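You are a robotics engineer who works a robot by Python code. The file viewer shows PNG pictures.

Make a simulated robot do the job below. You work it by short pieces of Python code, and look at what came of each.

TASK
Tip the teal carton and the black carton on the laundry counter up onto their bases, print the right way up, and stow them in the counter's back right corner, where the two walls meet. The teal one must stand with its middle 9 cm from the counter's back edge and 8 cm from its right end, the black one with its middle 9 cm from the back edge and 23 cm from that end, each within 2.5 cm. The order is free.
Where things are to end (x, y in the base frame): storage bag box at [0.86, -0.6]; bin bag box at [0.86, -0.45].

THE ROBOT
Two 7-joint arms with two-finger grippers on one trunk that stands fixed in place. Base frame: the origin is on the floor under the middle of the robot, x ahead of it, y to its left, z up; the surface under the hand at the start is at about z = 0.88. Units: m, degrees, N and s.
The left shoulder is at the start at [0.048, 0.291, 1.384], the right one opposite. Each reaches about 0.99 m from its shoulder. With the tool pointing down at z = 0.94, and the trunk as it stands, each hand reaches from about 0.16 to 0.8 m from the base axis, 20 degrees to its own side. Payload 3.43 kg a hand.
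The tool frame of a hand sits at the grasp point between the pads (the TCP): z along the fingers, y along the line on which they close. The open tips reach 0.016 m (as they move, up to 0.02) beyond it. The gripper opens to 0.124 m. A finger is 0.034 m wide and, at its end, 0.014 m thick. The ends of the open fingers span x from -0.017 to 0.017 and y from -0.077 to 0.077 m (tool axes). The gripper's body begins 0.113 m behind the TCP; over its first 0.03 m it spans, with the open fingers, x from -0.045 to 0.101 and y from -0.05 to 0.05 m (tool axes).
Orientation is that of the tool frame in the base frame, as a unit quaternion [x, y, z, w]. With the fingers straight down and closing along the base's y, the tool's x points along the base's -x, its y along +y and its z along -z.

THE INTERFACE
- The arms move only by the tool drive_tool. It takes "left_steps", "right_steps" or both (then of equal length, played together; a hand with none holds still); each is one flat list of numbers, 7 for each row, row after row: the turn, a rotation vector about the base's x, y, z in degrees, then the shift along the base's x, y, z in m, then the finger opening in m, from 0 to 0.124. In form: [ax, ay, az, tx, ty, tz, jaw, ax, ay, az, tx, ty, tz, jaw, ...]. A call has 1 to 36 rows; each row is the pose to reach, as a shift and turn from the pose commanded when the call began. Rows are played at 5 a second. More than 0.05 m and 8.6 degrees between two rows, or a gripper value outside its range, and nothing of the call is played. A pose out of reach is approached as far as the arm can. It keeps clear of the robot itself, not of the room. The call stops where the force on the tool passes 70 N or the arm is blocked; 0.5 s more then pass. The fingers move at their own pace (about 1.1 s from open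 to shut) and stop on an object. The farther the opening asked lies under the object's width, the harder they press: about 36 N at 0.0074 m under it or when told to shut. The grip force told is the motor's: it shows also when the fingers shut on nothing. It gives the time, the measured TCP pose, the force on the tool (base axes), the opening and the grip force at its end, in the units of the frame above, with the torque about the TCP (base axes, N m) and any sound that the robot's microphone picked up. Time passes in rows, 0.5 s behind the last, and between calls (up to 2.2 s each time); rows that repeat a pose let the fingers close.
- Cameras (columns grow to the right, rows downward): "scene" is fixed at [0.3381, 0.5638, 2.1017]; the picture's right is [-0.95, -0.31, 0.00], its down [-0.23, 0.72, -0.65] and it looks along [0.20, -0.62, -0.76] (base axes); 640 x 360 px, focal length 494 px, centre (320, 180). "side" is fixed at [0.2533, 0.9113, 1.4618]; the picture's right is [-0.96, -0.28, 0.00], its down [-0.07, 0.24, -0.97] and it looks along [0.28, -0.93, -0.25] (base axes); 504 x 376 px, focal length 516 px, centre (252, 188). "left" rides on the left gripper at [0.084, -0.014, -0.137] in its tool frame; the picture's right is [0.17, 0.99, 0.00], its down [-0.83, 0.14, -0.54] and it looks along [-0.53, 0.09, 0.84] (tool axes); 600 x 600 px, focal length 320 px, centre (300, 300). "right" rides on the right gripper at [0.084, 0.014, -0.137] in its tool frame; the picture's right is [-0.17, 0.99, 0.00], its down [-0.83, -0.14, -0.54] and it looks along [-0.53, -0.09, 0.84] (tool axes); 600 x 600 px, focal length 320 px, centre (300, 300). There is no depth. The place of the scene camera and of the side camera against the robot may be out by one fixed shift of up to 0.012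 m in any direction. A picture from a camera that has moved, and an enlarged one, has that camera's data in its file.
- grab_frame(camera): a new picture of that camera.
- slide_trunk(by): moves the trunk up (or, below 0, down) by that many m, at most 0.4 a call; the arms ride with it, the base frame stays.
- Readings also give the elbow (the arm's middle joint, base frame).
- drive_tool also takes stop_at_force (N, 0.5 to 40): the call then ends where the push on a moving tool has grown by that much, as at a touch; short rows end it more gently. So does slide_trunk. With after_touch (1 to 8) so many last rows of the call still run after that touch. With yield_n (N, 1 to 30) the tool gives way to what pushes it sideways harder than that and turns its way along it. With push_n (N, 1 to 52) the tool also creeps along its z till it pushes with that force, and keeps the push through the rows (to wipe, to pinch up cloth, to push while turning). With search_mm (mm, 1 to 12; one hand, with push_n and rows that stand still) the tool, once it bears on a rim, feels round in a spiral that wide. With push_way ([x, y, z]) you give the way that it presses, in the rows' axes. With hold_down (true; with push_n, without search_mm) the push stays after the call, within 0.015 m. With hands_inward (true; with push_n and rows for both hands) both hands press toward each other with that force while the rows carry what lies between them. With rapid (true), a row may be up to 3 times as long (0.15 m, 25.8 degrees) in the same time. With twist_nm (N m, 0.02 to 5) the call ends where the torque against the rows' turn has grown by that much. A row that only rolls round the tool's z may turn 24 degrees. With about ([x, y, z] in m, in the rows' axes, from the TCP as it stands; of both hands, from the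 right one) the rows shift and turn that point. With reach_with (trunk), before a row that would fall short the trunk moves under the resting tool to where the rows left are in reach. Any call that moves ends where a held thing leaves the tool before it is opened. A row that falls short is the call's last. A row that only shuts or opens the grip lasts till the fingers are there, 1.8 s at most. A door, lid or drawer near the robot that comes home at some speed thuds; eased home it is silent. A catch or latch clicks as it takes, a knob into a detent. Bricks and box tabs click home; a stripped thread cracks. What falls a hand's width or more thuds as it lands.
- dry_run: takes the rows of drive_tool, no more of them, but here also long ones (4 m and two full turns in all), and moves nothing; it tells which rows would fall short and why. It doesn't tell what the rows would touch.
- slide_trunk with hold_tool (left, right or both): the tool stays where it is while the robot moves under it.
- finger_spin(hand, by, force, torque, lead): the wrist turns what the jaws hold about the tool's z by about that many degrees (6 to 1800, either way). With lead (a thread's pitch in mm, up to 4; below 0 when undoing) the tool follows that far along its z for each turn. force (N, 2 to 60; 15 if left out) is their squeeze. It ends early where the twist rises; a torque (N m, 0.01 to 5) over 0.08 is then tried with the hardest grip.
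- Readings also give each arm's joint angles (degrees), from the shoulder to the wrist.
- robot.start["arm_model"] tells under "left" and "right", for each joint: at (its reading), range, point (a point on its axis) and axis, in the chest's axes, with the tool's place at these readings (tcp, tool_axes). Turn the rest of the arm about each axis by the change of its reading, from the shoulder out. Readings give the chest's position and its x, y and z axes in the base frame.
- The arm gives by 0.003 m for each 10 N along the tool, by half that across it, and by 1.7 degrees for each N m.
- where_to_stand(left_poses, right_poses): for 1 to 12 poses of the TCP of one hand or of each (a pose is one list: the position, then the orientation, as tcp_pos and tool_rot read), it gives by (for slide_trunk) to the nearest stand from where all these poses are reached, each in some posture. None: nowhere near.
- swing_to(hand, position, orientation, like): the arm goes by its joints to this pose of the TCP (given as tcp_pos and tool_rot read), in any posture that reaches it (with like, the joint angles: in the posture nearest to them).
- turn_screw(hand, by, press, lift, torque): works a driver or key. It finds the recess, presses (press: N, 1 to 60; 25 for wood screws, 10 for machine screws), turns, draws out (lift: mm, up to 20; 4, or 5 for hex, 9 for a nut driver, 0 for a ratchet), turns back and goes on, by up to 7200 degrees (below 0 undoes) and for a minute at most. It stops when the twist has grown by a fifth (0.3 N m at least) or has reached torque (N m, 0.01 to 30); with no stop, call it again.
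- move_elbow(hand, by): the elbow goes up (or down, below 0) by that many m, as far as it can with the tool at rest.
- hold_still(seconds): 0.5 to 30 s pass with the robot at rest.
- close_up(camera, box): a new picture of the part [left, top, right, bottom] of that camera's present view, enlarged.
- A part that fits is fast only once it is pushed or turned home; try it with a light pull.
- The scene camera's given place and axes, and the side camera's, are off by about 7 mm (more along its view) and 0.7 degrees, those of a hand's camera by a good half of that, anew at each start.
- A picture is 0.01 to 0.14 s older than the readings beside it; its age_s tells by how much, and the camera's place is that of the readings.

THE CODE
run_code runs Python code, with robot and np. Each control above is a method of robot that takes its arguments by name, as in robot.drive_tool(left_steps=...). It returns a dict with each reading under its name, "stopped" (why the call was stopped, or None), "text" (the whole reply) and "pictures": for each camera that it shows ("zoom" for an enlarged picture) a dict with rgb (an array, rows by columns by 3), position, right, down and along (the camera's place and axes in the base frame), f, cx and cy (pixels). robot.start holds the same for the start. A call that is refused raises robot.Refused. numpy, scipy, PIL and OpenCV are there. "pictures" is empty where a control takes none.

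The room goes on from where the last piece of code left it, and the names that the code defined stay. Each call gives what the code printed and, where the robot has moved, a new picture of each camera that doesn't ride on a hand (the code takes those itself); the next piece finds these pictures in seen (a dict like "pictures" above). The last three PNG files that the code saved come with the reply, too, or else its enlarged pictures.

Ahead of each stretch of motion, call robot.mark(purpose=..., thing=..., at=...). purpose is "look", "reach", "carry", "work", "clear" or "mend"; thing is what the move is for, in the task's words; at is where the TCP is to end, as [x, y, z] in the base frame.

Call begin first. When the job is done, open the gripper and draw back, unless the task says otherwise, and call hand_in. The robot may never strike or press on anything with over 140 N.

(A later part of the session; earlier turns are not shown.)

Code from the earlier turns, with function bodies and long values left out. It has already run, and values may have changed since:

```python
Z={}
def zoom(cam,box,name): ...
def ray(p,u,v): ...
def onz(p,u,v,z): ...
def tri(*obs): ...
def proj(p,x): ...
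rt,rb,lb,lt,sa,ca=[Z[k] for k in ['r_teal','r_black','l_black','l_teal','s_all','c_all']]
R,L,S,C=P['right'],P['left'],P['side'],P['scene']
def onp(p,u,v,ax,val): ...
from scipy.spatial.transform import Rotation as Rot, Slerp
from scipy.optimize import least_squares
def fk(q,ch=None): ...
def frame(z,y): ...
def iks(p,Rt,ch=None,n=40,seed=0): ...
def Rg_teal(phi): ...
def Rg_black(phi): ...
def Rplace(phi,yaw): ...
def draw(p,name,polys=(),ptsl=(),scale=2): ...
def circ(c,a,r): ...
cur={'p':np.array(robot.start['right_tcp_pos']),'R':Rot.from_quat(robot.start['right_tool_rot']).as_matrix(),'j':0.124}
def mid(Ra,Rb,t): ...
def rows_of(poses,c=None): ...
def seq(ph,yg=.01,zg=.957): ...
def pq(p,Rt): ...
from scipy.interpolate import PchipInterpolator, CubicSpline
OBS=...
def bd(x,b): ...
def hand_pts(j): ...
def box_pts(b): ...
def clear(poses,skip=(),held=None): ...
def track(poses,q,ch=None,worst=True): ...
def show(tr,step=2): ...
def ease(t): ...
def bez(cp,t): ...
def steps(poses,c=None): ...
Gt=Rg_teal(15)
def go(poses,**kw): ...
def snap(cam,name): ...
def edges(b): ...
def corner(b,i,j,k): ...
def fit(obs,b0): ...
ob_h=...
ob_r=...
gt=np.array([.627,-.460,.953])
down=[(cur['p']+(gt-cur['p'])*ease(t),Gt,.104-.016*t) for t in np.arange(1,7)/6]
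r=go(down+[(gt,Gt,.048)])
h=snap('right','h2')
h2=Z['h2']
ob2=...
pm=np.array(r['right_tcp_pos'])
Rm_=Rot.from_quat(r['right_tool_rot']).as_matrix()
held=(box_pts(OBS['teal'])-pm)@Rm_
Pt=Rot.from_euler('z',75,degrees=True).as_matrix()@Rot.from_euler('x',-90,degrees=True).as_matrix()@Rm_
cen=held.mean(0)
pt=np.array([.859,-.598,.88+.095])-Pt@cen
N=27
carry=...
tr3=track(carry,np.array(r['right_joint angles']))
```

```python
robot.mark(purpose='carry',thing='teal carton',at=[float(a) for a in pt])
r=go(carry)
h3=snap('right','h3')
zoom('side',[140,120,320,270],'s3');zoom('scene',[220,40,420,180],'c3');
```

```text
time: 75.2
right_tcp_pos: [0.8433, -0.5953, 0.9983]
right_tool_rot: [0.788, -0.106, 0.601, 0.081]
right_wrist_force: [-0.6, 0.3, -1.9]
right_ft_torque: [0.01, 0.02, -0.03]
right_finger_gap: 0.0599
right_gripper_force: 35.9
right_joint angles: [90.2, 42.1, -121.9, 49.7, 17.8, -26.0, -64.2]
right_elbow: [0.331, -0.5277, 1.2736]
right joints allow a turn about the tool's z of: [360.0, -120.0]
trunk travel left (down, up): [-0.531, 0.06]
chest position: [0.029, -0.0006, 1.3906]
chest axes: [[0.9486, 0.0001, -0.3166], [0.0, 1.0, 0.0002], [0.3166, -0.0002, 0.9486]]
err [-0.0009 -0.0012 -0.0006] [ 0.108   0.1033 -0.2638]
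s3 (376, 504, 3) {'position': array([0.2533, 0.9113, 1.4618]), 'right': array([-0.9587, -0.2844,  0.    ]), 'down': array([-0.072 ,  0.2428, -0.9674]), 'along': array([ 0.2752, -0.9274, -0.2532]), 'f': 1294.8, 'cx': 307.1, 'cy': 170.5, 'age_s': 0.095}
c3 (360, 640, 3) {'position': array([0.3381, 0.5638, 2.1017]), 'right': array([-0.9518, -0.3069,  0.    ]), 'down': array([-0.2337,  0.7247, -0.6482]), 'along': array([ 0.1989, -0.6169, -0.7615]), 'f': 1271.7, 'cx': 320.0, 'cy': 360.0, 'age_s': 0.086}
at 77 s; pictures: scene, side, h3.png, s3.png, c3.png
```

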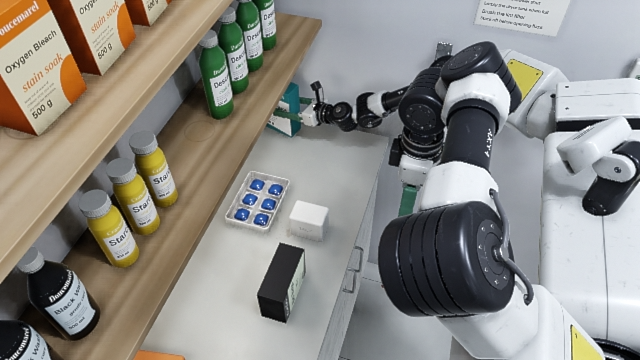

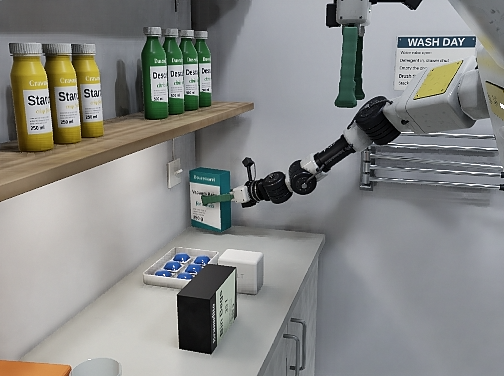

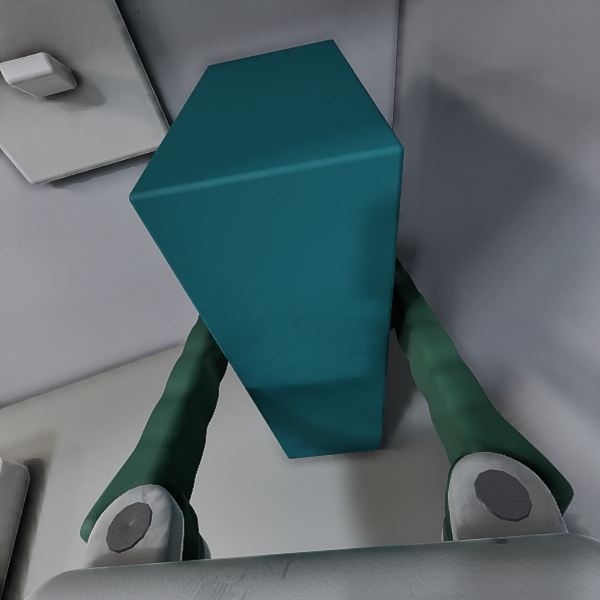

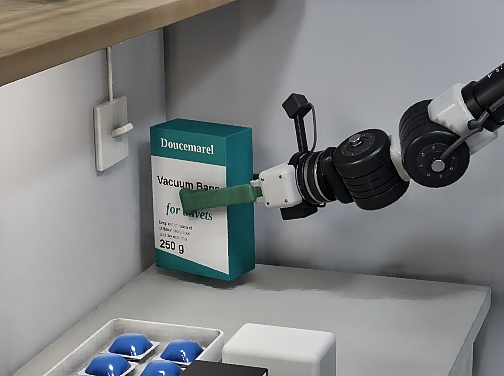

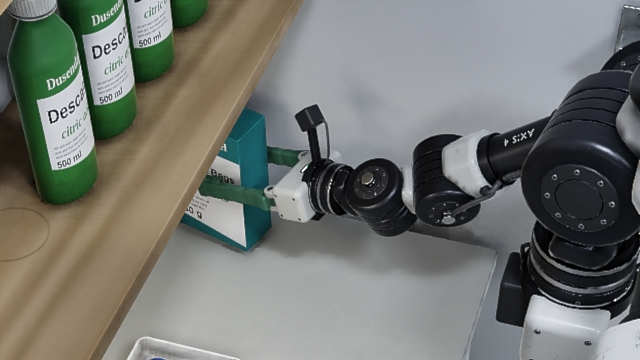

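```python
p0=cur['p'].copy()
low=[(p0+[0,0,-d],Pt,.048) for d in (.004,.008,.011,.013,.015,.017,.019)]
r=go(low,stop_at_force=4)
h4=snap('right','h4')
zoom('side',[140,120,320,270],'s4');
```

```text
time: 82.4
right_tcp_pos: [0.8437, -0.5939, 0.9835]
right_tool_rot: [0.786, -0.105, 0.604, 0.082]
right_wrist_force: [0.5, -0.5, -0.8]
right_ft_torque: [-0.06, -0.16, -0.01]
right_finger_gap: 0.0599
right_gripper_force: 36.0
right_joint angles: [87.6, 40.3, -121.6, 45.8, 19.5, -25.1, -63.4]
right_elbow: [0.3327, -0.519, 1.2557]
right joints allow a turn about the tool's z of: [360.0, -130.0]
trunk travel left (down, up): [-0.531, 0.059]
chest position: [0.0289, 0.0006, 1.3911]
chest axes: [[0.9487, 0.0, -0.3162], [0.0, 1.0, -0.0001], [0.3162, 0.0001, 0.9487]]
stopped in row 7 (right hand): the force on the tool changed by as much as was asked; the commanded pose now lies on the row's line, as far along as the tool got
err [-0.0005  0.0002  0.0036] [-0.1053 -0.2843 -0.2386]
s4 (376, 504, 3) {'position': array([0.2533, 0.9113, 1.4618]), 'right': array([-0.9587, -0.2844,  0.    ]), 'down': array([-0.072 ,  0.2428, -0.9674]), 'along': array([ 0.2752, -0.9274, -0.2532]), 'f': 1294.8, 'cx': 307.1, 'cy': 170.5, 'age_s': 0.067}
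at 84 s; pictures: scene, side, h4.png, s4.png
```

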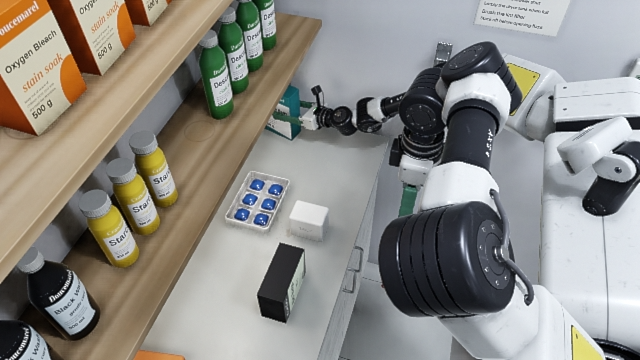

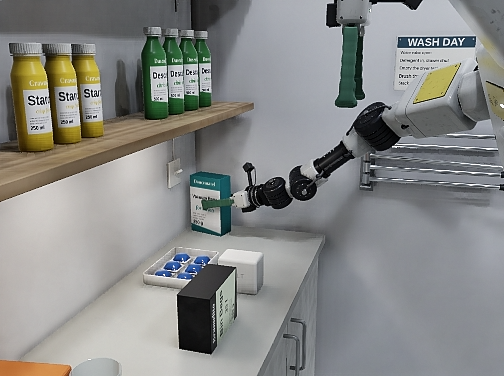

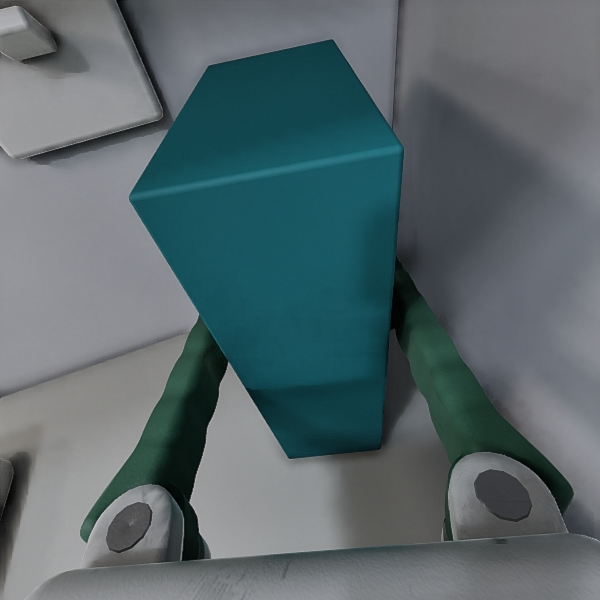

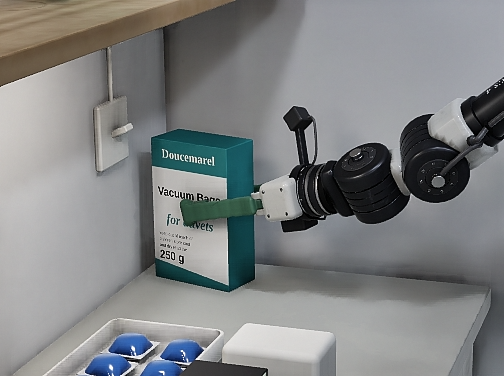

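```python
pm=np.array(r['right_tcp_pos']);Rm_=Rot.from_quat(r['right_tool_rot']).as_matrix()
TE=held@Rm_.T+pm;print('teal centre',TE.mean(0))
cur['R']=Pt;cur['p']=np.array([pt[0],pt[1],pm[2]])
OBS.pop('teal',None)
Rte=Rot.from_euler('z',-15,degrees=True).as_matrix();cte=TE.mean(0)
def dteal(poses,held=None):
    o=[]
    for p,Rt,j in poses:
        H=hand_pts(j);X=(H[:,:3]@Rt.T+p-cte)@Rte;b=([-.06,-.03,-.095],[.06,.03,.095])
        d=(bd(X,b)-H[:,3]).min()
        if held is not None:d=min(d,bd((held@Rt.T+p-cte)@Rte,b).min())
        o.append(round(float(d),3))
    return o
ob_b=[(rb,(143,259),(0,0,1)),(rb,(130,426),(1,0,1)),(rb,(562,186),(0,1,1)),(rb,(512,364),(1,1,1)),(rb,(43,216),(0,0,0)),(rb,(377,157),(0,1,0)),(rb,(37,356),(1,0,0))]
ob_bl=[(lb,(91,274),(0,0,1)),(lb,(81,418),(1,0,1)),(lb,(504,331),(0,1,1)),(lb,(472,470),(1,1,1)),(lb,(137,135),(0,0,0)),(lb,(494,187),(0,1,0))]
print(fit(ob_b,[.63,0,.07,.16,.12,0]),fit(ob_bl,[.63,0,.07,.16,.12,0]))
def rbez(cp,t):
    while len(cp)>1: cp=[mid(a,b,float(t)) for a,b in zip(cp,cp[1:])]
    return cp[0]
from scipy.spatial.transform import RotationSpline
def spl(keys,N):
    # keys: (time, p, R, jaw); eased at both ends
    T=np.array([k[0] for k in keys],float);T/=T[-1]
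    ps=CubicSpline(T,[k[1] for k in keys],bc_type='natural');rs=RotationSpline(T,Rot.from_matrix([k[2] for k in keys]));js=PchipInterpolator(T,[k[3] for k in keys])
    v=np.minimum(1,np.minimum((np.arange(N)+.7)/3,(N-np.arange(N)-.3)/3));s=np.cumsum(v)/v.sum()
    return [(ps(t),rs(min(t,1)).as_matrix(),float(js(t))) for t in s]
bk=-Rte[:,0];p0=cur['p']
keys=[(0,p0,Pt,.086),(3,p0+bk*.045+[0,0,.022],Rplace(26,-15),.086),(6,p0+bk*.095+[0,0,.045],Rplace(40,-15),.086),(9,[.70,-.50,1.055],Rplace(55,-3),.09),(15,[.66,-.29,1.07],Rplace(68,40),.10),(23,[.63,-.03,1.05],Rplace(78,90),.11)]
trans=spl(keys,27)
print(steps(trans),clear(trans),dteal(trans));trb=track(trans,np.array(r['right_joint angles']));show(trb)
print(robot.dry_run(right_steps=rows_of(trans))['text'])
for yg,ph in((-.003,0),(.005,0),(.012,0),(0,3)):
    gb=np.array([.63,yg,.953])
    dn=[(trans[-1][0]+(gb-trans[-1][0])*ease(t),mid(trans[-1][1],Rg_black(ph),ease(t)),.1) for t in np.arange(1,8)/7]
    print(yg,ph,robot.dry_run(right_steps=rows_of(trans+dn))['text'])
```

```text
teal centre [ 0.8585 -0.5978  0.9737]
(array([ 0.6292, -0.0017,  0.0688,  0.1579,  0.12  ,  0.0025]), np.float64(0.001265190570066451)) (array([ 0.6344, -0.0031,  0.0691,  0.1606,  0.1198,  0.0016]), np.float64(0.0006212158686848053))
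(np.float64(0.0346), np.float64(7.33)) {'hand-rwall': (0.026, 0), 'hand-shelf': (0.026, 26), 'hand-bottles': (0.061, 26), 'hand-salt': (0.06, 21), 'hand-black': (0.035, 24)} [0.013, 0.012, 0.012, 0.012, 0.012, 0.01, 0.019, 0.035, 0.05, 0.069, 0.086, 0.1, 0.118, 0.141, 0.169, 0.2, 0.229, 0.257, 0.287, 0.317, 0.346, 0.372, 0.4, 0.429, 0.457, 0.474, 0.482]
0 [  89.   42. -122.   49.   18.  -25.  -64.] elb [ 0.331 -0.525  1.265] worst y -0.534 shelf 0.204 err 0.0000
2 [  94.   47. -122.   60.   12.  -27.  -65.] elb [ 0.318 -0.553  1.297] worst y -0.563 shelf 0.186 err 0.0000
4 [ 100.   53. -120.   71.   -0.  -28.  -64.] elb [ 0.299 -0.579  1.331] worst y -0.588 shelf 0.163 err 0.0000
6 [ 106.   56. -118.   78.  -16.  -27.  -60.] elb [ 0.284 -0.595  1.36 ] worst y -0.602 shelf 0.143 err 0.0000
8 [ 113.   58. -117.   84.  -32.  -21.  -58.] elb [ 0.275 -0.603  1.387] worst y -0.609 shelf 0.135 err 0.0000
10 [ 118.   58. -116.   89.  -43.  -13.  -59.] elb [ 0.276 -0.601  1.409] worst y -0.608 shelf 0.133 err 0.0000
12 [ 121.   55. -116.   91.  -48.   -5.  -64.] elb [ 0.291 -0.588  1.424] worst y -0.595 shelf 0.130 err 0.0000
14 [ 122.   50. -116.   92.  -50.    1.  -71.] elb [ 0.316 -0.564  1.435] worst y -0.573 shelf 0.120 err 0.0000
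16 [ 122.   43. -116.   91.  -51.    6.  -78.] elb [ 0.346 -0.53   1.443] worst y -0.541 shelf 0.108 err 0.0000
18 [ 122.   35. -117.   88.  -51.   10.  -85.] elb [ 0.375 -0.486  1.45 ] worst y -0.500 shelf 0.095 err 0.0000
20 [ 122.   26. -117.   85.  -52.   14.  -91.] elb [ 0.399 -0.435  1.454] worst y -0.452 shelf 0.085 err 0.0000
22 [ 122.   17. -118.   79.  -52.   19.  -98.] elb [ 0.418 -0.377  1.457] worst y -0.397 shelf 0.077 err 0.0000
24 [ 122.    8. -120.   72.  -53.   24. -105.] elb [ 0.427 -0.314  1.456] worst y -0.337 shelf 0.072 err 0.0000
26 [ 122.    3. -122.   69.  -53.   27. -108.] elb [ 0.428 -0.285  1.455] worst y -0.310 shelf 0.070 err 0.0000
every row is in reach
-0.003 0 every row is in reach
0.005 0 every row is in reach
0.012 0 right hand would fall short: row 33, 34 (row 33: the arm would meet the robot's body; short by 0.004 m and 0.0 degrees; the last pose is in reach with the trunk moved by -0.05 m; with reach_with the robot looks for a place from which the rows are in reach)
0 3 right hand would fall short: row 33, 34 (row 33: the arm would meet the robot's body; short by 0.01 m and 1.0 degrees; the last pose is in reach with the trunk moved by -0.05 m; with reach_with the robot looks for a place from which the rows are in reach)
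at 89 s; pictures: scene, side
```

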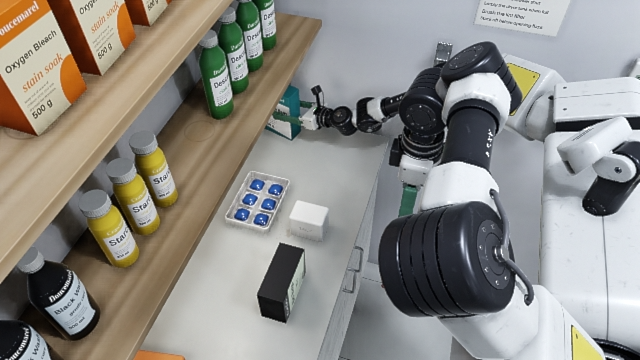

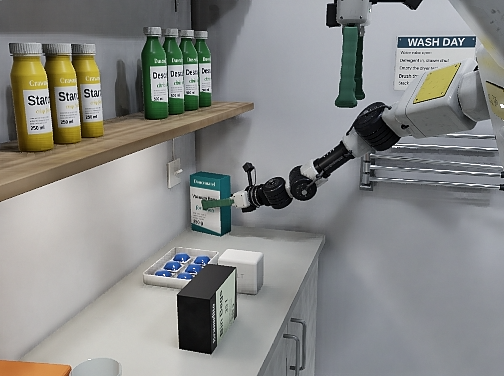

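```python
def Rdown(yaw,lean): return Rot.from_rotvec(np.radians(lean)).as_matrix()@Rplace(90,yaw)
keys=[(0,p0,Pt,.086),(2.6,p0+bk*.038+[0,0,.012],Rplace(32,-15),.086),(5.4,p0+bk*.088+[0,0,.025],Rplace(50,-15),.086),(8.4,[.71,-.505,1.035],Rdown(0,[-5,-24,0]),.09),(14.5,[.65,-.30,1.06],Rdown(42,[2,-8,0]),.10),(22,[.63,-.022,1.045],Rplace(81,90),.11)]
trans=spl(keys,26)
print(steps(trans),clear(trans),dteal(trans));trb=track(trans,np.array(r['right_joint angles']));show(trb,1)
gb=np.array([.63,.004,.953])
dn=[(trans[-1][0]+(gb-trans[-1][0])*ease(t),mid(trans[-1][1],Rg_black(0),ease(t)),.1) for t in np.arange(1,8)/7]
print(robot.dry_run(right_steps=rows_of(trans+dn))['text'])
```

```text
(np.float64(0.0352), np.float64(7.25)) {'hand-rwall': (0.026, 0), 'hand-shelf': (0.026, 25), 'hand-bottles': (0.061, 25), 'hand-salt': (0.052, 16), 'hand-black': (0.032, 25)} [0.013, 0.012, 0.012, 0.013, 0.011, 0.01, 0.024, 0.036, 0.052, 0.068, 0.083, 0.099, 0.121, 0.148, 0.178, 0.209, 0.24, 0.273, 0.307, 0.342, 0.378, 0.408, 0.439, 0.468, 0.487, 0.495]
0 [  89.   42. -122.   49.   17.  -25.  -64.] elb [ 0.331 -0.526  1.267] worst y -0.535 shelf 0.201 err 0.0000
1 [  92.   44. -121.   54.   13.  -25.  -64.] elb [ 0.327 -0.538  1.284] worst y -0.547 shelf 0.186 err 0.0000
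2 [  96.   47. -121.   60.    4.  -25.  -63.] elb [ 0.321 -0.552  1.307] worst y -0.562 shelf 0.164 err 0.0000
3 [ 100.   49. -120.   64.   -5.  -23.  -62.] elb [ 0.316 -0.563  1.327] worst y -0.572 shelf 0.142 err 0.0000
4 [ 103.   51. -119.   67.  -15.  -20.  -59.] elb [ 0.312 -0.57   1.344] worst y -0.577 shelf 0.122 err 0.0000
5 [ 106.   51. -118.   68.  -24.  -17.  -57.] elb [ 0.311 -0.573  1.359] worst y -0.580 shelf 0.106 err 0.0000
6 [ 109.   51. -118.   70.  -32.  -14.  -56.] elb [ 0.311 -0.573  1.373] worst y -0.580 shelf 0.095 err 0.0000
7 [ 112.   51. -118.   71.  -39.  -11.  -57.] elb [ 0.314 -0.571  1.387] worst y -0.578 shelf 0.087 err 0.0000
8 [ 115.   50. -119.   73.  -45.   -7.  -58.] elb [ 0.319 -0.566  1.4  ] worst y -0.574 shelf 0.081 err 0.0000
9 [ 118.   48. -119.   74.  -50.   -4.  -61.] elb [ 0.325 -0.558  1.414] worst y -0.568 shelf 0.077 err 0.0000
10 [ 120.   46. -120.   76.  -55.   -2.  -63.] elb [ 0.333 -0.548  1.425] worst y -0.559 shelf 0.075 err 0.0000
11 [ 121.   44. -120.   77.  -58.    1.  -66.] elb [ 0.341 -0.537  1.435] worst y -0.550 shelf 0.075 err 0.0000
12 [ 123.   41. -121.   79.  -60.    4.  -69.] elb [ 0.35  -0.524  1.443] worst y -0.538 shelf 0.076 err 0.0000
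13 [ 123.   39. -121.   80.  -62.    6.  -72.] elb [ 0.359 -0.51   1.449] worst y -0.525 shelf 0.077 err 0.0000
14 [ 124.   36. -121.   81.  -63.    8.  -75.] elb [ 0.368 -0.495  1.455] worst y -0.511 shelf 0.078 err 0.0000
15 [ 124.   33. -120.   82.  -63.   10.  -78.] elb [ 0.378 -0.478  1.459] worst y -0.495 shelf 0.079 err 0.0000
16 [ 124.   30. -120.   82.  -63.   12.  -81.] elb [ 0.387 -0.459  1.461] worst y -0.478 shelf 0.080 err 0.0000
17 [ 124.   27. -120.   82.  -63.   13.  -84.] elb [ 0.396 -0.44   1.463] worst y -0.459 shelf 0.080 err 0.0000
18 [ 124.   24. -119.   81.  -62.   14.  -87.] elb [ 0.404 -0.419  1.463] worst y -0.439 shelf 0.080 err 0.0000
19 [ 123.   20. -119.   80.  -61.   16.  -90.] elb [ 0.411 -0.397  1.463] worst y -0.417 shelf 0.079 err 0.0000
20 [ 123.   16. -119.   79.  -60.   18.  -93.] elb [ 0.418 -0.372  1.461] worst y -0.393 shelf 0.078 err 0.0000
21 [ 122.   13. -119.   76.  -59.   19.  -97.] elb [ 0.423 -0.346  1.459] worst y -0.368 shelf 0.076 err 0.0000
22 [ 122.    8. -120.   73.  -58.   22. -101.] elb [ 0.427 -0.317  1.456] worst y -0.339 shelf 0.074 err 0.0000
23 [ 121.    4. -120.   69.  -57.   24. -105.] elb [ 0.429 -0.289  1.453] worst y -0.312 shelf 0.071 err 0.0000
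24 [ 121.    1. -121.   66.  -57.   26. -108.] elb [ 0.428 -0.27   1.45 ] worst y -0.293 shelf 0.070 err 0.0000
25 [ 121.   -0. -121.   65.  -57.   27. -109.] elb [ 0.428 -0.261  1.449] worst y -0.285 shelf 0.069 err 0.0000
every row is in reach
at 92 s; pictures: scene, side
```

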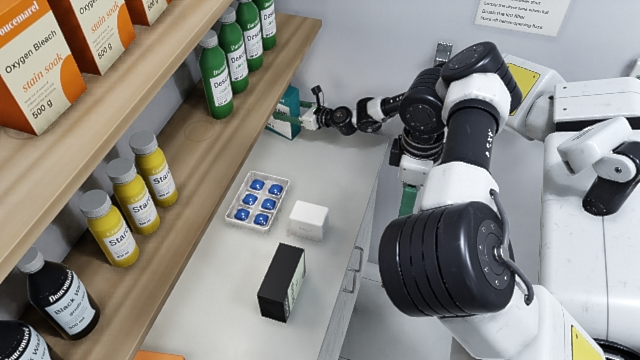

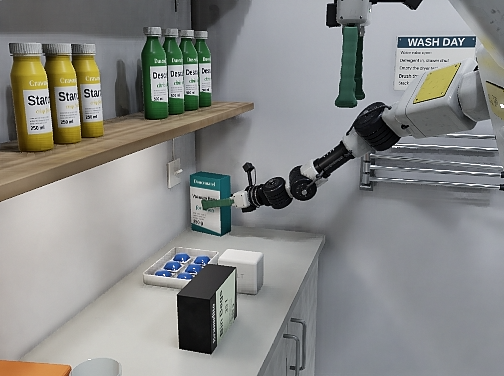

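```python
keys=[(0,p0,Pt,.086),(3.1,p0+bk*.036+[0,0,.004],Rplace(36,-15),.086),(6.3,p0+bk*.086+[0,0,.010],Rplace(57,-15),.086),(9.3,[.715,-.505,1.02],Rdown(0,[-7,-21,0]),.09),(15.5,[.65,-.30,1.06],Rdown(42,[0,-8,0]),.10),(23,[.63,-.022,1.045],Rplace(81,90),.11)]
trans=spl(keys,27)
print(steps(trans),clear(trans),dteal(trans));trb=track(trans,np.array(r['right_joint angles']));show(trb[:14],1)
dn=[(trans[-1][0]+(gb-trans[-1][0])*ease(t),mid(trans[-1][1],Rg_black(0),ease(t)),.1) for t in np.arange(1,8)/7]
print(robot.dry_run(right_steps=rows_of(trans+dn))['text'])
```

```text
(np.float64(0.0355), np.float64(6.81)) {'hand-rwall': (0.025, 0), 'hand-shelf': (0.026, 26), 'hand-bottles': (0.061, 26), 'hand-salt': (0.051, 17), 'hand-black': (0.032, 26)} [0.013, 0.012, 0.012, 0.012, 0.012, 0.009, 0.01, 0.024, 0.034, 0.049, 0.065, 0.08, 0.097, 0.119, 0.146, 0.177, 0.208, 0.239, 0.272, 0.306, 0.342, 0.378, 0.41, 0.44, 0.468, 0.487, 0.495]
0 [  89.   41. -122.   48.   17.  -25.  -64.] elb [ 0.332 -0.525  1.266] worst y -0.534 shelf 0.201 err 0.0000
1 [  92.   43. -121.   53.   12.  -25.  -64.] elb [ 0.329 -0.535  1.282] worst y -0.544 shelf 0.185 err 0.0000
2 [  95.   46. -120.   57.    4.  -23.  -63.] elb [ 0.326 -0.546  1.302] worst y -0.555 shelf 0.162 err 0.0000
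3 [  99.   47. -119.   60.   -5.  -21.  -61.] elb [ 0.324 -0.554  1.321] worst y -0.562 shelf 0.138 err 0.0000
4 [ 102.   48. -119.   62.  -15.  -17.  -59.] elb [ 0.324 -0.557  1.336] worst y -0.565 shelf 0.115 err 0.0000
5 [ 104.   48. -118.   61.  -23.  -13.  -57.] elb [ 0.327 -0.556  1.349] worst y -0.564 shelf 0.094 err 0.0000
6 [ 107.   47. -118.   60.  -31.   -8.  -56.] elb [ 0.331 -0.553  1.36 ] worst y -0.560 shelf 0.077 err 0.0000
7 [ 109.   46. -118.   60.  -38.   -5.  -56.] elb [ 0.335 -0.549  1.371] worst y -0.557 shelf 0.064 err 0.0000
8 [ 112.   45. -119.   62.  -44.   -3.  -57.] elb [ 0.339 -0.545  1.384] worst y -0.554 shelf 0.058 err 0.0000
9 [ 114.   45. -120.   65.  -48.   -2.  -59.] elb [ 0.342 -0.54   1.397] worst y -0.551 shelf 0.056 err 0.0000
10 [ 117.   43. -121.   69.  -52.   -2.  -61.] elb [ 0.346 -0.535  1.411] worst y -0.547 shelf 0.055 err 0.0000
11 [ 119.   42. -122.   72.  -56.   -1.  -63.] elb [ 0.35  -0.528  1.423] worst y -0.542 shelf 0.058 err 0.0000
12 [ 121.   41. -122.   75.  -59.    1.  -65.] elb [ 0.355 -0.519  1.433] worst y -0.534 shelf 0.061 err 0.0000
13 [ 122.   39. -122.   77.  -61.    3.  -68.] elb [ 0.361 -0.509  1.442] worst y -0.525 shelf 0.066 err 0.0000
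every row is in reach
at 95 s; pictures: scene, side
```

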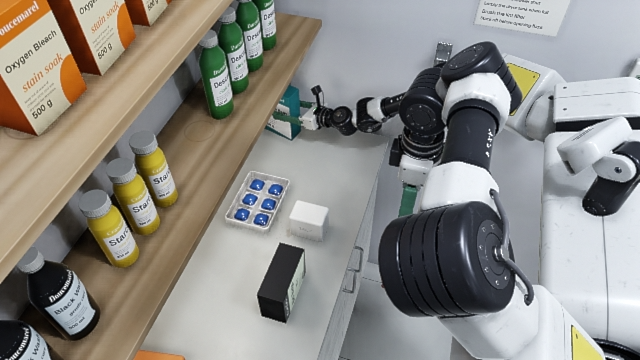

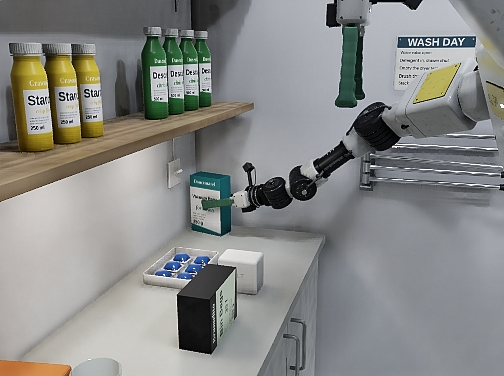

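```python
trans=[(p,Rt,max(j,.092)) for p,Rt,j in trans]
robot.mark(purpose='clear',thing='teal carton',at=[float(a) for a in trans[7][0]])
r=go([(cur['p'],cur['R'],.092)]+trans[:8])
h5=snap('right','h5')
if r['stopped'] is None:
    robot.mark(purpose='reach',thing='black carton',at=[float(a) for a in gb])
    r=go(trans[8:])
    h6=snap('right','h6')
    draw(h6,'h6o.png',[(e,(255,0,0)) for e in edges(OBS['black'])],scale=1.5)
```

```text
time: 98.7
right_tcp_pos: [0.7599, -0.5729, 0.9948]
right_tool_rot: [0.95, -0.124, 0.284, 0.036]
right_wrist_force: [0.2, -0.4, -0.2]
right_ft_torque: [-0.03, 0.02, 0.02]
right_finger_gap: 0.0921
right_gripper_force: 0.2
right_joint angles: [107.8, 47.1, -115.3, 60.6, -38.8, -5.8, -57.6]
right_elbow: [0.332, -0.5544, 1.3664]
right joints allow a turn about the tool's z of: [360.0, -130.0]
trunk travel left (down, up): [-0.531, 0.059]
chest position: [0.0291, 0.0004, 1.3911]
chest axes: [[0.9486, 0.0001, -0.3163], [0.0, 1.0, 0.0001], [0.3163, -0.0001, 0.9486]]
err [-0.001  -0.0012  0.0012] [ 0.0437 -0.3774  0.1307]
time: 103.8
right_tcp_pos: [0.6305, -0.0219, 1.0453]
right_tool_rot: [0.706, 0.704, 0.056, -0.056]
right_wrist_force: [-0.3, 0.5, 0.1]
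right_ft_torque: [-0.04, -0.02, 0.04]
right_finger_gap: 0.1099
right_gripper_force: 0.1
right_joint angles: [119.8, 0.1, -119.5, 64.4, -58.5, 26.2, -110.2]
right_elbow: [0.4306, -0.263, 1.4444]
right joints allow a turn about the tool's z of: [300.0, -80.0]
trunk travel left (down, up): [-0.531, 0.059]
chest position: [0.0292, 0.0003, 1.3912]
chest axes: [[0.9486, 0.0001, -0.3164], [-0.0001, 1.0, 0.0002], [0.3164, -0.0001, 0.9486]]
err [0.0005 0.0001 0.0003] [ 0.0832  0.0127 -0.1615]
at 105 s; pictures: scene, side, h5.png, h6.png, h6o.png
```

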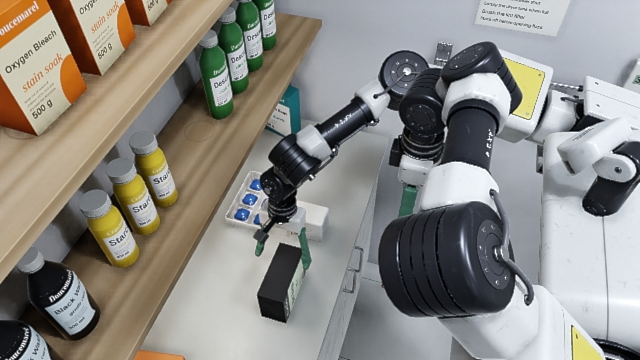

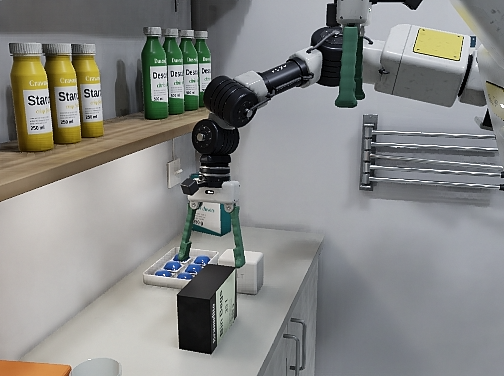

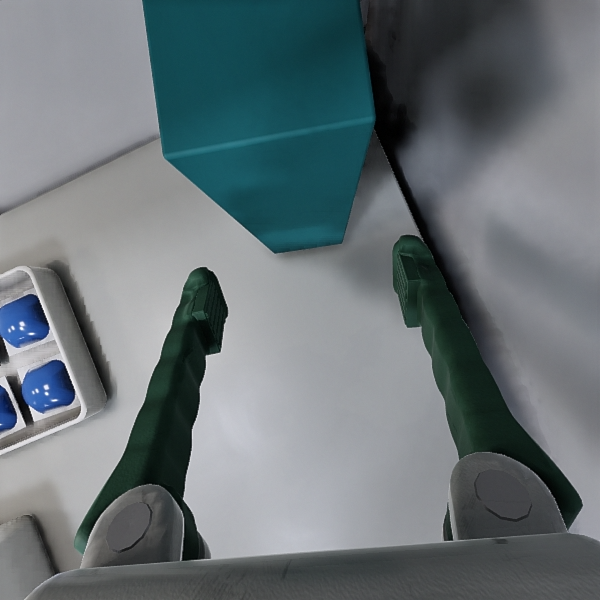

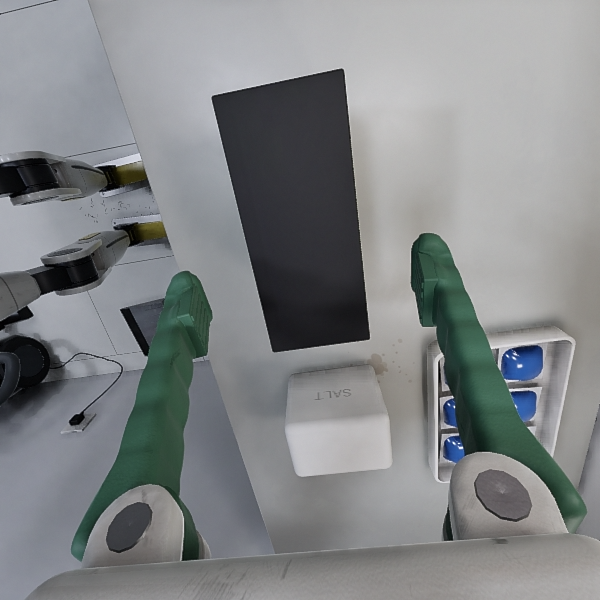

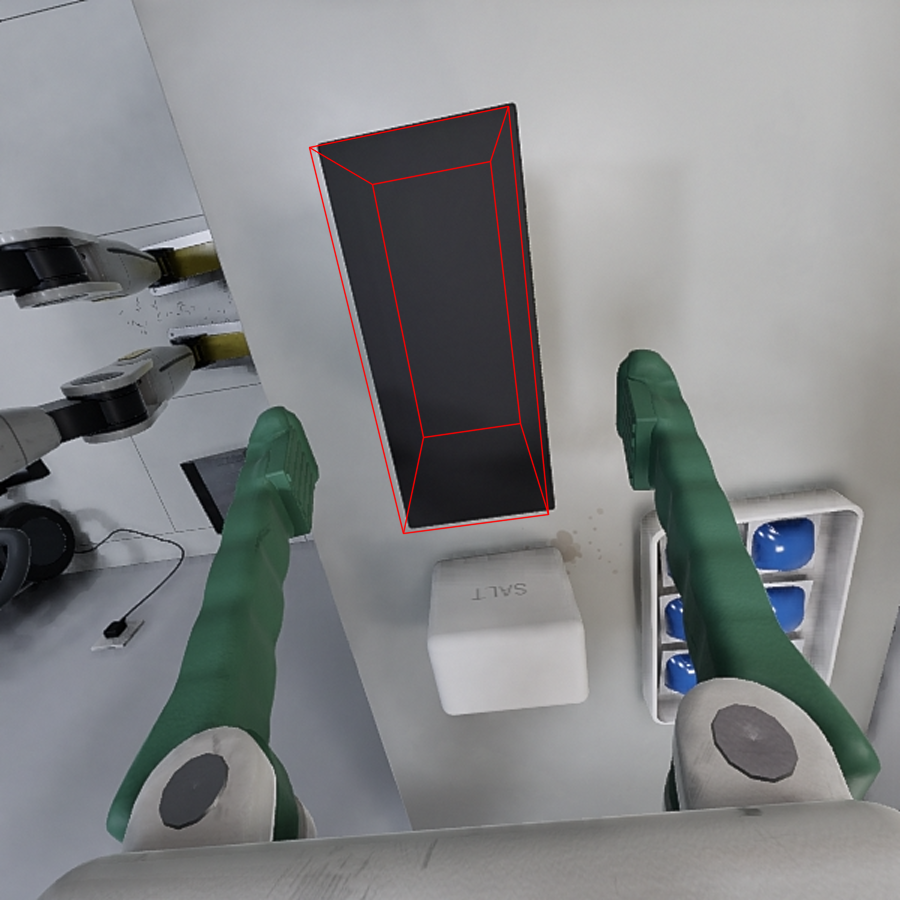

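```python
a,b=onz(h5,276,253,.88),onz(h5,342,243,.88);print('teal base front',a,b,'top',onz(h5,164,157,1.069),onz(h5,375,119,1.069))
print('teal centre',(a+b)/2+Rte[:,0]*.06,'counter end',onz(h5,378,137,.88),onz(h5,418,228,.88),'back',onz(h5,0,214,.88),onz(h5,158,138,.88))
print([onz(h6,u,v,1.0) for u,v in[(211,96),(344,68),(370,339),(272,352)]])
print('salt',onz(h6,290,374,.88),onz(h6,374,365,.88),tri((h6,392,466),(R,334,231)))
OBS['black']=([.5955,-.0815,.88],[.6645,.0785,1.0])
gb=np.array([.63,.004,.953]);Gb=Rg_black(0);Pb=Rplace(0,0)
heldb=(box_pts(OBS['black'])-gb)@Gb
pb=np.array([.86,-.45,.96])-Pb@heldb.mean(0);print(pb)
dn=[(cur['p']+(gb-cur['p'])*ease(t),mid(cur['R'],Gb,ease(t)),.11-.012*t) for t in np.arange(1,8)/7]
J_=.057
def mkcarry():
    N=32
    return [(bez([gb,gb+[0,0,.13],[.76,-.04,1.10],[.82,-.30,1.10],pb+[-.015,-.01,.13],pb+[0,0,.014]],ease(t)),mid(Gb,Pb,ease(t/.92)),J_) for t in np.arange(1,N+1)/N]
carryb=mkcarry()
print(steps(carryb,{'p':gb,'R':Gb}),clear(carryb,['black'],heldb),dteal(carryb,heldb)[-10:]);trc=track(dn+carryb,np.array(r['right_joint angles']));show(trc)
print([round(float((heldb@Rt.T+p)[:,2].min()-.88),3) for p,Rt,j in carryb])
print(robot.dry_run(right_steps=rows_of(dn[1::2]+dn[-1:]+carryb))['text'])
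```

```text
teal base front [ 0.8077 -0.5569  0.88  ] [ 0.7928 -0.6126  0.88  ] top [ 0.8077 -0.5558  1.069 ] [ 0.7923 -0.6129  1.069 ]
teal centre [ 0.8582 -0.6003  0.88  ] counter end [ 0.8635 -0.675   0.88  ] [ 0.779  -0.6754  0.88  ] back [ 0.9464 -0.3299  0.88  ] [ 0.9459 -0.4985  0.88  ]
[array([0.5972, 0.0778, 1.    ]), array([0.6671, 0.078 , 1.    ]), array([ 0.6675, -0.0816,  1.    ]), array([ 0.5973, -0.0818,  1.    ])]
salt [ 0.5842 -0.1898  0.88  ] [ 0.6842 -0.1915  0.88  ] (array([ 0.6796, -0.254 ,  0.9637]), [0.0027, 0.0027])
[ 0.847  -0.45    0.9655]
(np.float64(0.0375), np.float64(6.11)) {'hand-counter': (0.044, 31), 'held-counter': (0.001, 0), 'held-bwall': (0.03, 30), 'hand-shelf': (0.021, 14), 'hand-bottles': (0.06, 15), 'held-salt': (0.037, 13), 'hand-tray': (0.04, 31), 'held-tray': (0.04, 22), 'held-plate': (0.018, 30), 'hand-toggle': (0.069, 25), 'held-toggle': (0.022, 28)} [0.1, 0.085, 0.074, 0.066, 0.062, 0.059, 0.059, 0.059, 0.059, 0.059]
0 [ 119.   -1. -120.   64.  -59.   26. -110.] elb [ 0.429 -0.258  1.441] worst y -0.279 shelf 0.066 err 0.0000
2 [ 117.   -5. -123.   58.  -59.   26. -111.] elb [ 0.428 -0.227  1.421] worst y -0.250 shelf 0.059 err 0.0000
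4 [ 113.  -12. -128.   50.  -59.   28. -112.] elb [ 0.42  -0.185  1.391] worst y -0.210 shelf 0.060 err 0.0000
6 [ 110.  -16. -131.   44.  -59.   30. -112.] elb [ 0.413 -0.162  1.373] worst y -0.187 shelf 0.063 err 0.0000
8 [ 111.  -14. -129.   48.  -59.   27. -110.] elb [ 0.417 -0.175  1.382] worst y -0.200 shelf 0.064 err 0.0000
10 [ 114.   -9. -124.   57.  -58.   21. -105.] elb [ 0.425 -0.207  1.401] worst y -0.231 shelf 0.070 err 0.0000
12 [ 116.   -2. -120.   66.  -56.   13.  -99.] elb [ 0.431 -0.247  1.419] worst y -0.269 shelf 0.078 err 0.0000
14 [ 118.    5. -117.   75.  -52.    6.  -93.] elb [ 0.432 -0.292  1.432] worst y -0.311 shelf 0.087 err 0.0000
16 [ 118.   12. -115.   82.  -48.   -3.  -89.] elb [ 0.428 -0.342  1.436] worst y -0.359 shelf 0.094 err 0.0000
18 [ 118.   20. -114.   87.  -41.  -11.  -88.] elb [ 0.417 -0.397  1.43 ] worst y -0.412 shelf 0.096 err 0.0000
20 [ 115.   29. -114.   91.  -31.  -18.  -89.] elb [ 0.397 -0.454  1.413] worst y -0.467 shelf 0.098 err 0.0000
22 [ 112.   38. -115.   92.  -18.  -23.  -94.] elb [ 0.371 -0.503  1.389] worst y -0.515 shelf 0.106 err 0.0000
24 [ 107.   44. -115.   89.   -2.  -24.  -98.] elb [ 0.344 -0.538  1.361] worst y -0.548 shelf 0.123 err 0.0000
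26 [ 100.   47. -115.   84.   12.  -22.  -99.] elb [ 0.326 -0.554  1.331] worst y -0.562 shelf 0.152 err 0.0000
28 [  94.   47. -114.   76.   25.  -20.  -98.] elb [ 0.318 -0.553  1.298] worst y -0.560 shelf 0.186 err 0.0000
30 [  87.   45. -113.   67.   34.  -19.  -94.] elb [ 0.318 -0.539  1.264] worst y -0.545 shelf 0.221 err 0.0000
32 [  81.   40. -110.   57.   40.  -18.  -90.] elb [ 0.321 -0.516  1.229] worst y -0.521 shelf 0.253 err 0.0000
34 [  76.   36. -109.   47.   43.  -17.  -86.] elb [ 0.323 -0.489  1.199] worst y -0.493 shelf 0.280 err 0.0000
36 [  74.   32. -108.   39.   44.  -15.  -84.] elb [ 0.325 -0.468  1.181] worst y -0.471 shelf 0.294 err 0.0000
38 [  73.   31. -107.   37.   44.  -14.  -83.] elb [ 0.325 -0.46   1.175] worst y -0.462 shelf 0.299 err 0.0000
[0.001, 0.005, 0.011, 0.019, 0.027, 0.036, 0.045, 0.054, 0.062, 0.069, 0.075, 0.08, 0.084, 0.087, 0.089, 0.091, 0.092, 0.092, 0.091, 0.089, 0.086, 0.082, 0.077, 0.07, 0.063, 0.054, 0.045, 0.036, 0.028, 0.02, 0.016, 0.014]
every row is in reach
at 108 s; pictures: scene, side
```

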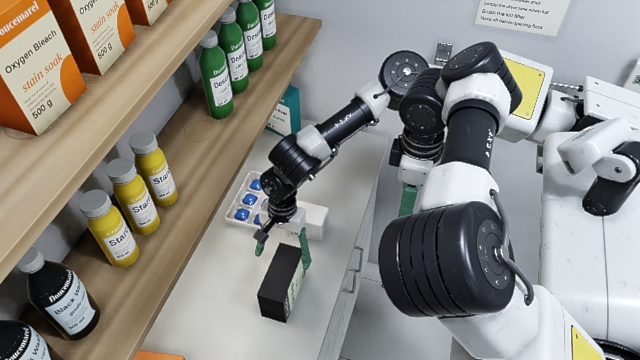

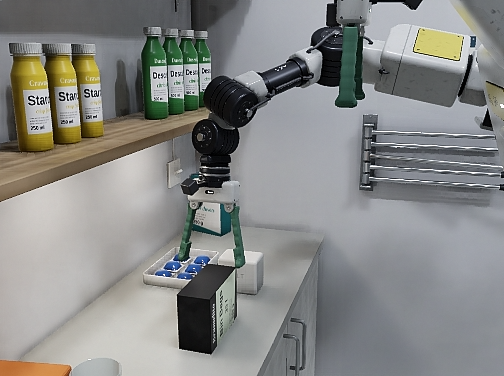

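```python
r=go(dn+[(gb,Gb,J_)])
h7=snap('right','h7')
zoom('side',[130,200,310,370],'s7');
```

```text
time: 113.3
right_tcp_pos: [0.6302, 0.0017, 0.9522]
right_tool_rot: [0.707, 0.707, -0.002, -0.001]
right_wrist_force: [-0.1, -0.5, -0.5]
right_ft_torque: [0.15, 0.02, 0.03]
right_finger_gap: 0.0674
right_gripper_force: 34.6
right_joint angles: [109.3, -15.8, -129.5, 42.3, -61.5, 29.0, -114.7]
right_elbow: [0.4121, -0.1596, 1.3703]
right joints allow a turn about the tool's z of: [20.0, -20.0]
trunk travel left (down, up): [-0.531, 0.059]
chest position: [0.0293, 0.0005, 1.3908]
chest axes: [[0.9484, 0.0, -0.3172], [0.0, 1.0, 0.0], [0.3172, 0.0, 0.9484]]
err [ 0.0002 -0.0023 -0.0008] [-0.081   0.2431  0.    ]
s7 (376, 504, 3) {'position': array([0.2533, 0.9113, 1.4618]), 'right': array([-0.9587, -0.2844,  0.    ]), 'down': array([-0.072 ,  0.2428, -0.9674]), 'along': array([ 0.2752, -0.9274, -0.2532]), 'f': 1142.4, 'cx': 322.8, 'cy': -26.5, 'age_s': 0.087}
at 115 s; pictures: scene, side, h7.png, s7.png
```

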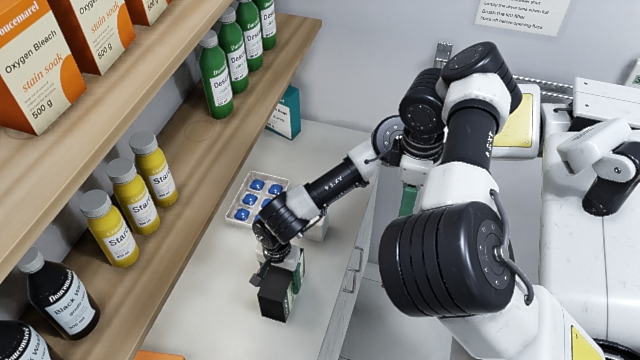

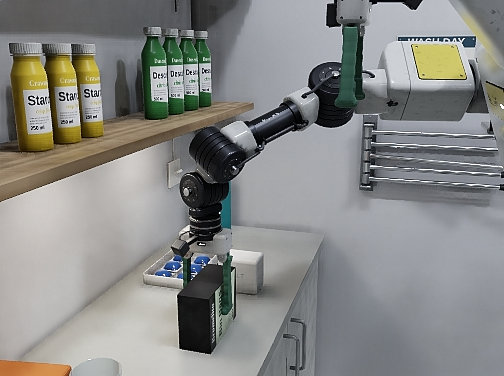

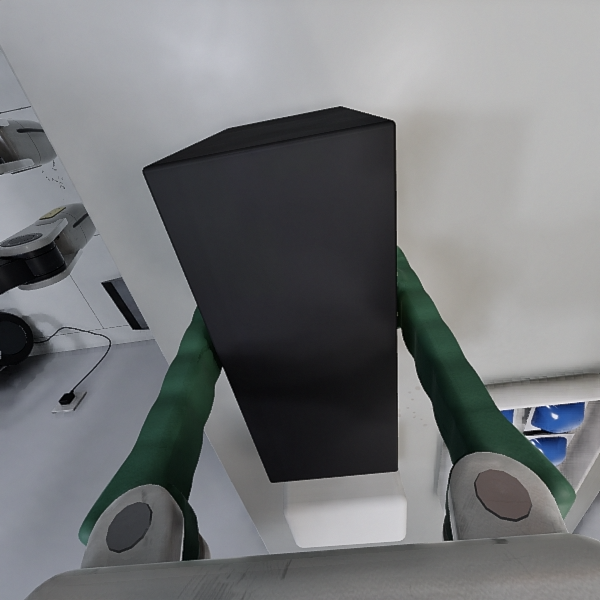

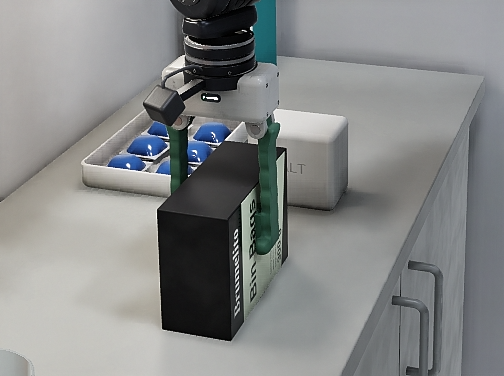

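```python
pm=np.array(r['right_tcp_pos']);Rm_=Rot.from_quat(r['right_tool_rot']).as_matrix()
print([onz(h7,u,v,1.0) for u,v in[(142,168),(396,121),(398,471),(271,483)]])
heldb=(box_pts(OBS['black'])-pm)@Rm_
Pb=Rot.from_euler('z',-90,degrees=True).as_matrix()@Rot.from_euler('x',90,degrees=True).as_matrix()@Rm_
pb=np.array([.859,-.449,.96])-Pb@heldb.mean(0);print(pb)
def mk(v,N=30):
    return [(bez([gb,gb+[0,0,v[0]],v[1:4],v[4:7],pb+[v[7],v[8],v[9]],pb+[0,0,.014]],ease(t)),rbez([Gb,Rot.from_rotvec(v[11:14]*5).as_matrix()@mid(Gb,Pb,.5),Pb],ease(t/(v[10]*5))),J_) for t in np.arange(1,N+1)/N]
v0=np.array([.12,.75,-.04,1.085,.81,-.30,1.085,-.03,-.01,.11,.175,0,-.03,0])
for v in (v0,v0+np.array([0,0,0,-.01,0,0,0,-.005,-.005,-.01,0,0,-.02,0])):
    carryb=mk(v)
    print(steps(carryb),clear(carryb,['black'],heldb),dteal(carryb,heldb)[-10:]);trc=track(carryb,np.array(r['right_joint angles']));show(trc[12:],2)
    print([round(float((heldb@Rt.T+p)[:,2].min()-.88),3) for p,Rt,j in carryb])
    print(robot.dry_run(right_steps=rows_of(carryb))['text'])
```

```text
[array([0.6005, 0.0763, 1.    ]), array([0.6668, 0.0762, 1.    ]), array([ 0.6669, -0.0814,  1.    ]), array([ 0.6007, -0.0822,  1.    ])]
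[ 0.8468 -0.4492  0.9632]
(np.float64(0.0397), np.float64(6.87)) {'hand-counter': (0.042, 29), 'held-counter': (0.002, 0), 'held-bwall': (0.031, 28), 'hand-shelf': (0.055, 13), 'held-salt': (0.026, 13), 'hand-tray': (0.039, 29), 'held-tray': (0.034, 21), 'held-plate': (0.019, 28), 'held-toggle': (0.023, 26)} [0.115, 0.096, 0.081, 0.071, 0.065, 0.061, 0.06, 0.059, 0.059, 0.059]
0 [ 111.   32. -114.   96.  -22.  -29.  -93.] elb [ 0.392 -0.468  1.387] worst y -0.481 shelf 0.123 err 0.0000
2 [ 107.   40. -116.   95.   -4.  -32. -100.] elb [ 0.363 -0.514  1.359] worst y -0.526 shelf 0.141 err 0.0000
4 [ 101.   45. -117.   91.   14.  -30. -104.] elb [ 0.338 -0.54   1.33 ] worst y -0.551 shelf 0.170 err 0.0000
6 [  94.   46. -117.   82.   27.  -27. -103.] elb [ 0.324 -0.547  1.299] worst y -0.557 shelf 0.202 err 0.0000
8 [  88.   45. -115.   72.   37.  -24.  -98.] elb [ 0.319 -0.54   1.268] worst y -0.548 shelf 0.231 err 0.0000
10 [  82.   41. -113.   62.   42.  -22.  -92.] elb [ 0.319 -0.523  1.237] worst y -0.529 shelf 0.257 err 0.0000
12 [  78.   37. -111.   51.   44.  -19.  -87.] elb [ 0.322 -0.499  1.209] worst y -0.504 shelf 0.278 err 0.0000
14 [  75.   33. -110.   42.   45.  -17.  -83.] elb [ 0.325 -0.477  1.189] worst y -0.480 shelf 0.292 err 0.0000
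16 [  73.   31. -109.   36.   45.  -15.  -81.] elb [ 0.326 -0.46   1.176] worst y -0.463 shelf 0.299 err 0.0000
17 [  73.   30. -109.   36.   45.  -14.  -81.] elb [ 0.327 -0.458  1.175] worst y -0.460 shelf 0.300 err 0.0000
[0.002, 0.005, 0.011, 0.018, 0.025, 0.033, 0.041, 0.048, 0.055, 0.061, 0.066, 0.071, 0.075, 0.078, 0.08, 0.082, 0.083, 0.082, 0.081, 0.078, 0.074, 0.068, 0.061, 0.053, 0.044, 0.035, 0.027, 0.02, 0.016, 0.014]
every row is in reach
(np.float64(0.0399), np.float64(6.92)) {'hand-counter': (0.042, 29), 'held-counter': (0.002, 0), 'held-bwall': (0.031, 29), 'hand-shelf': (0.063, 0), 'hand-salt': (0.067, 16), 'held-salt': (0.02, 13), 'hand-tray': (0.039, 29), 'held-tray': (0.031, 21), 'held-plate': (0.019, 29), 'held-toggle': (0.022, 25)} [0.114, 0.094, 0.079, 0.069, 0.063, 0.061, 0.059, 0.059, 0.059, 0.059]
0 [ 110.   32. -116.   97.  -17.  -32.  -96.] elb [ 0.39  -0.47   1.381] worst y -0.486 shelf 0.132 err 0.0000
2 [ 106.   39. -119.   96.    2.  -34. -104.] elb [ 0.363 -0.513  1.353] worst y -0.528 shelf 0.154 err 0.0000
4 [ 100.   44. -120.   90.   20.  -31. -106.] elb [ 0.34  -0.536  1.324] worst y -0.550 shelf 0.184 err 0.0000
6 [  94.   45. -119.   81.   32.  -27. -104.] elb [ 0.326 -0.543  1.294] worst y -0.555 shelf 0.214 err 0.0000
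8 [  87.   44. -117.   71.   39.  -24.  -98.] elb [ 0.321 -0.537  1.264] worst y -0.546 shelf 0.240 err 0.0000
10 [  82.   41. -114.   61.   43.  -22.  -91.] elb [ 0.32  -0.52   1.234] worst y -0.527 shelf 0.263 err 0.0000
12 [  78.   37. -112.   50.   45.  -20.  -86.] elb [ 0.323 -0.498  1.208] worst y -0.503 shelf 0.281 err 0.0000
14 [  75.   33. -111.   42.   45.  -17.  -82.] elb [ 0.326 -0.476  1.189] worst y -0.480 shelf 0.293 err 0.0000
16 [  74.   31. -111.   36.   45.  -15.  -80.] elb [ 0.327 -0.46   1.178] worst y -0.463 shelf 0.299 err 0.0000
17 [  74.   30. -111.   35.   45.  -15.  -80.] elb [ 0.328 -0.457  1.176] worst y -0.461 shelf 0.300 err 0.0000
[0.002, 0.005, 0.01, 0.017, 0.024, 0.032, 0.039, 0.046, 0.052, 0.058, 0.063, 0.067, 0.071, 0.074, 0.077, 0.079, 0.079, 0.079, 0.078, 0.075, 0.07, 0.065, 0.058, 0.05, 0.042, 0.033, 0.026, 0.019, 0.015, 0.014]
every row is in reach
at 119 s; pictures: scene, side
```

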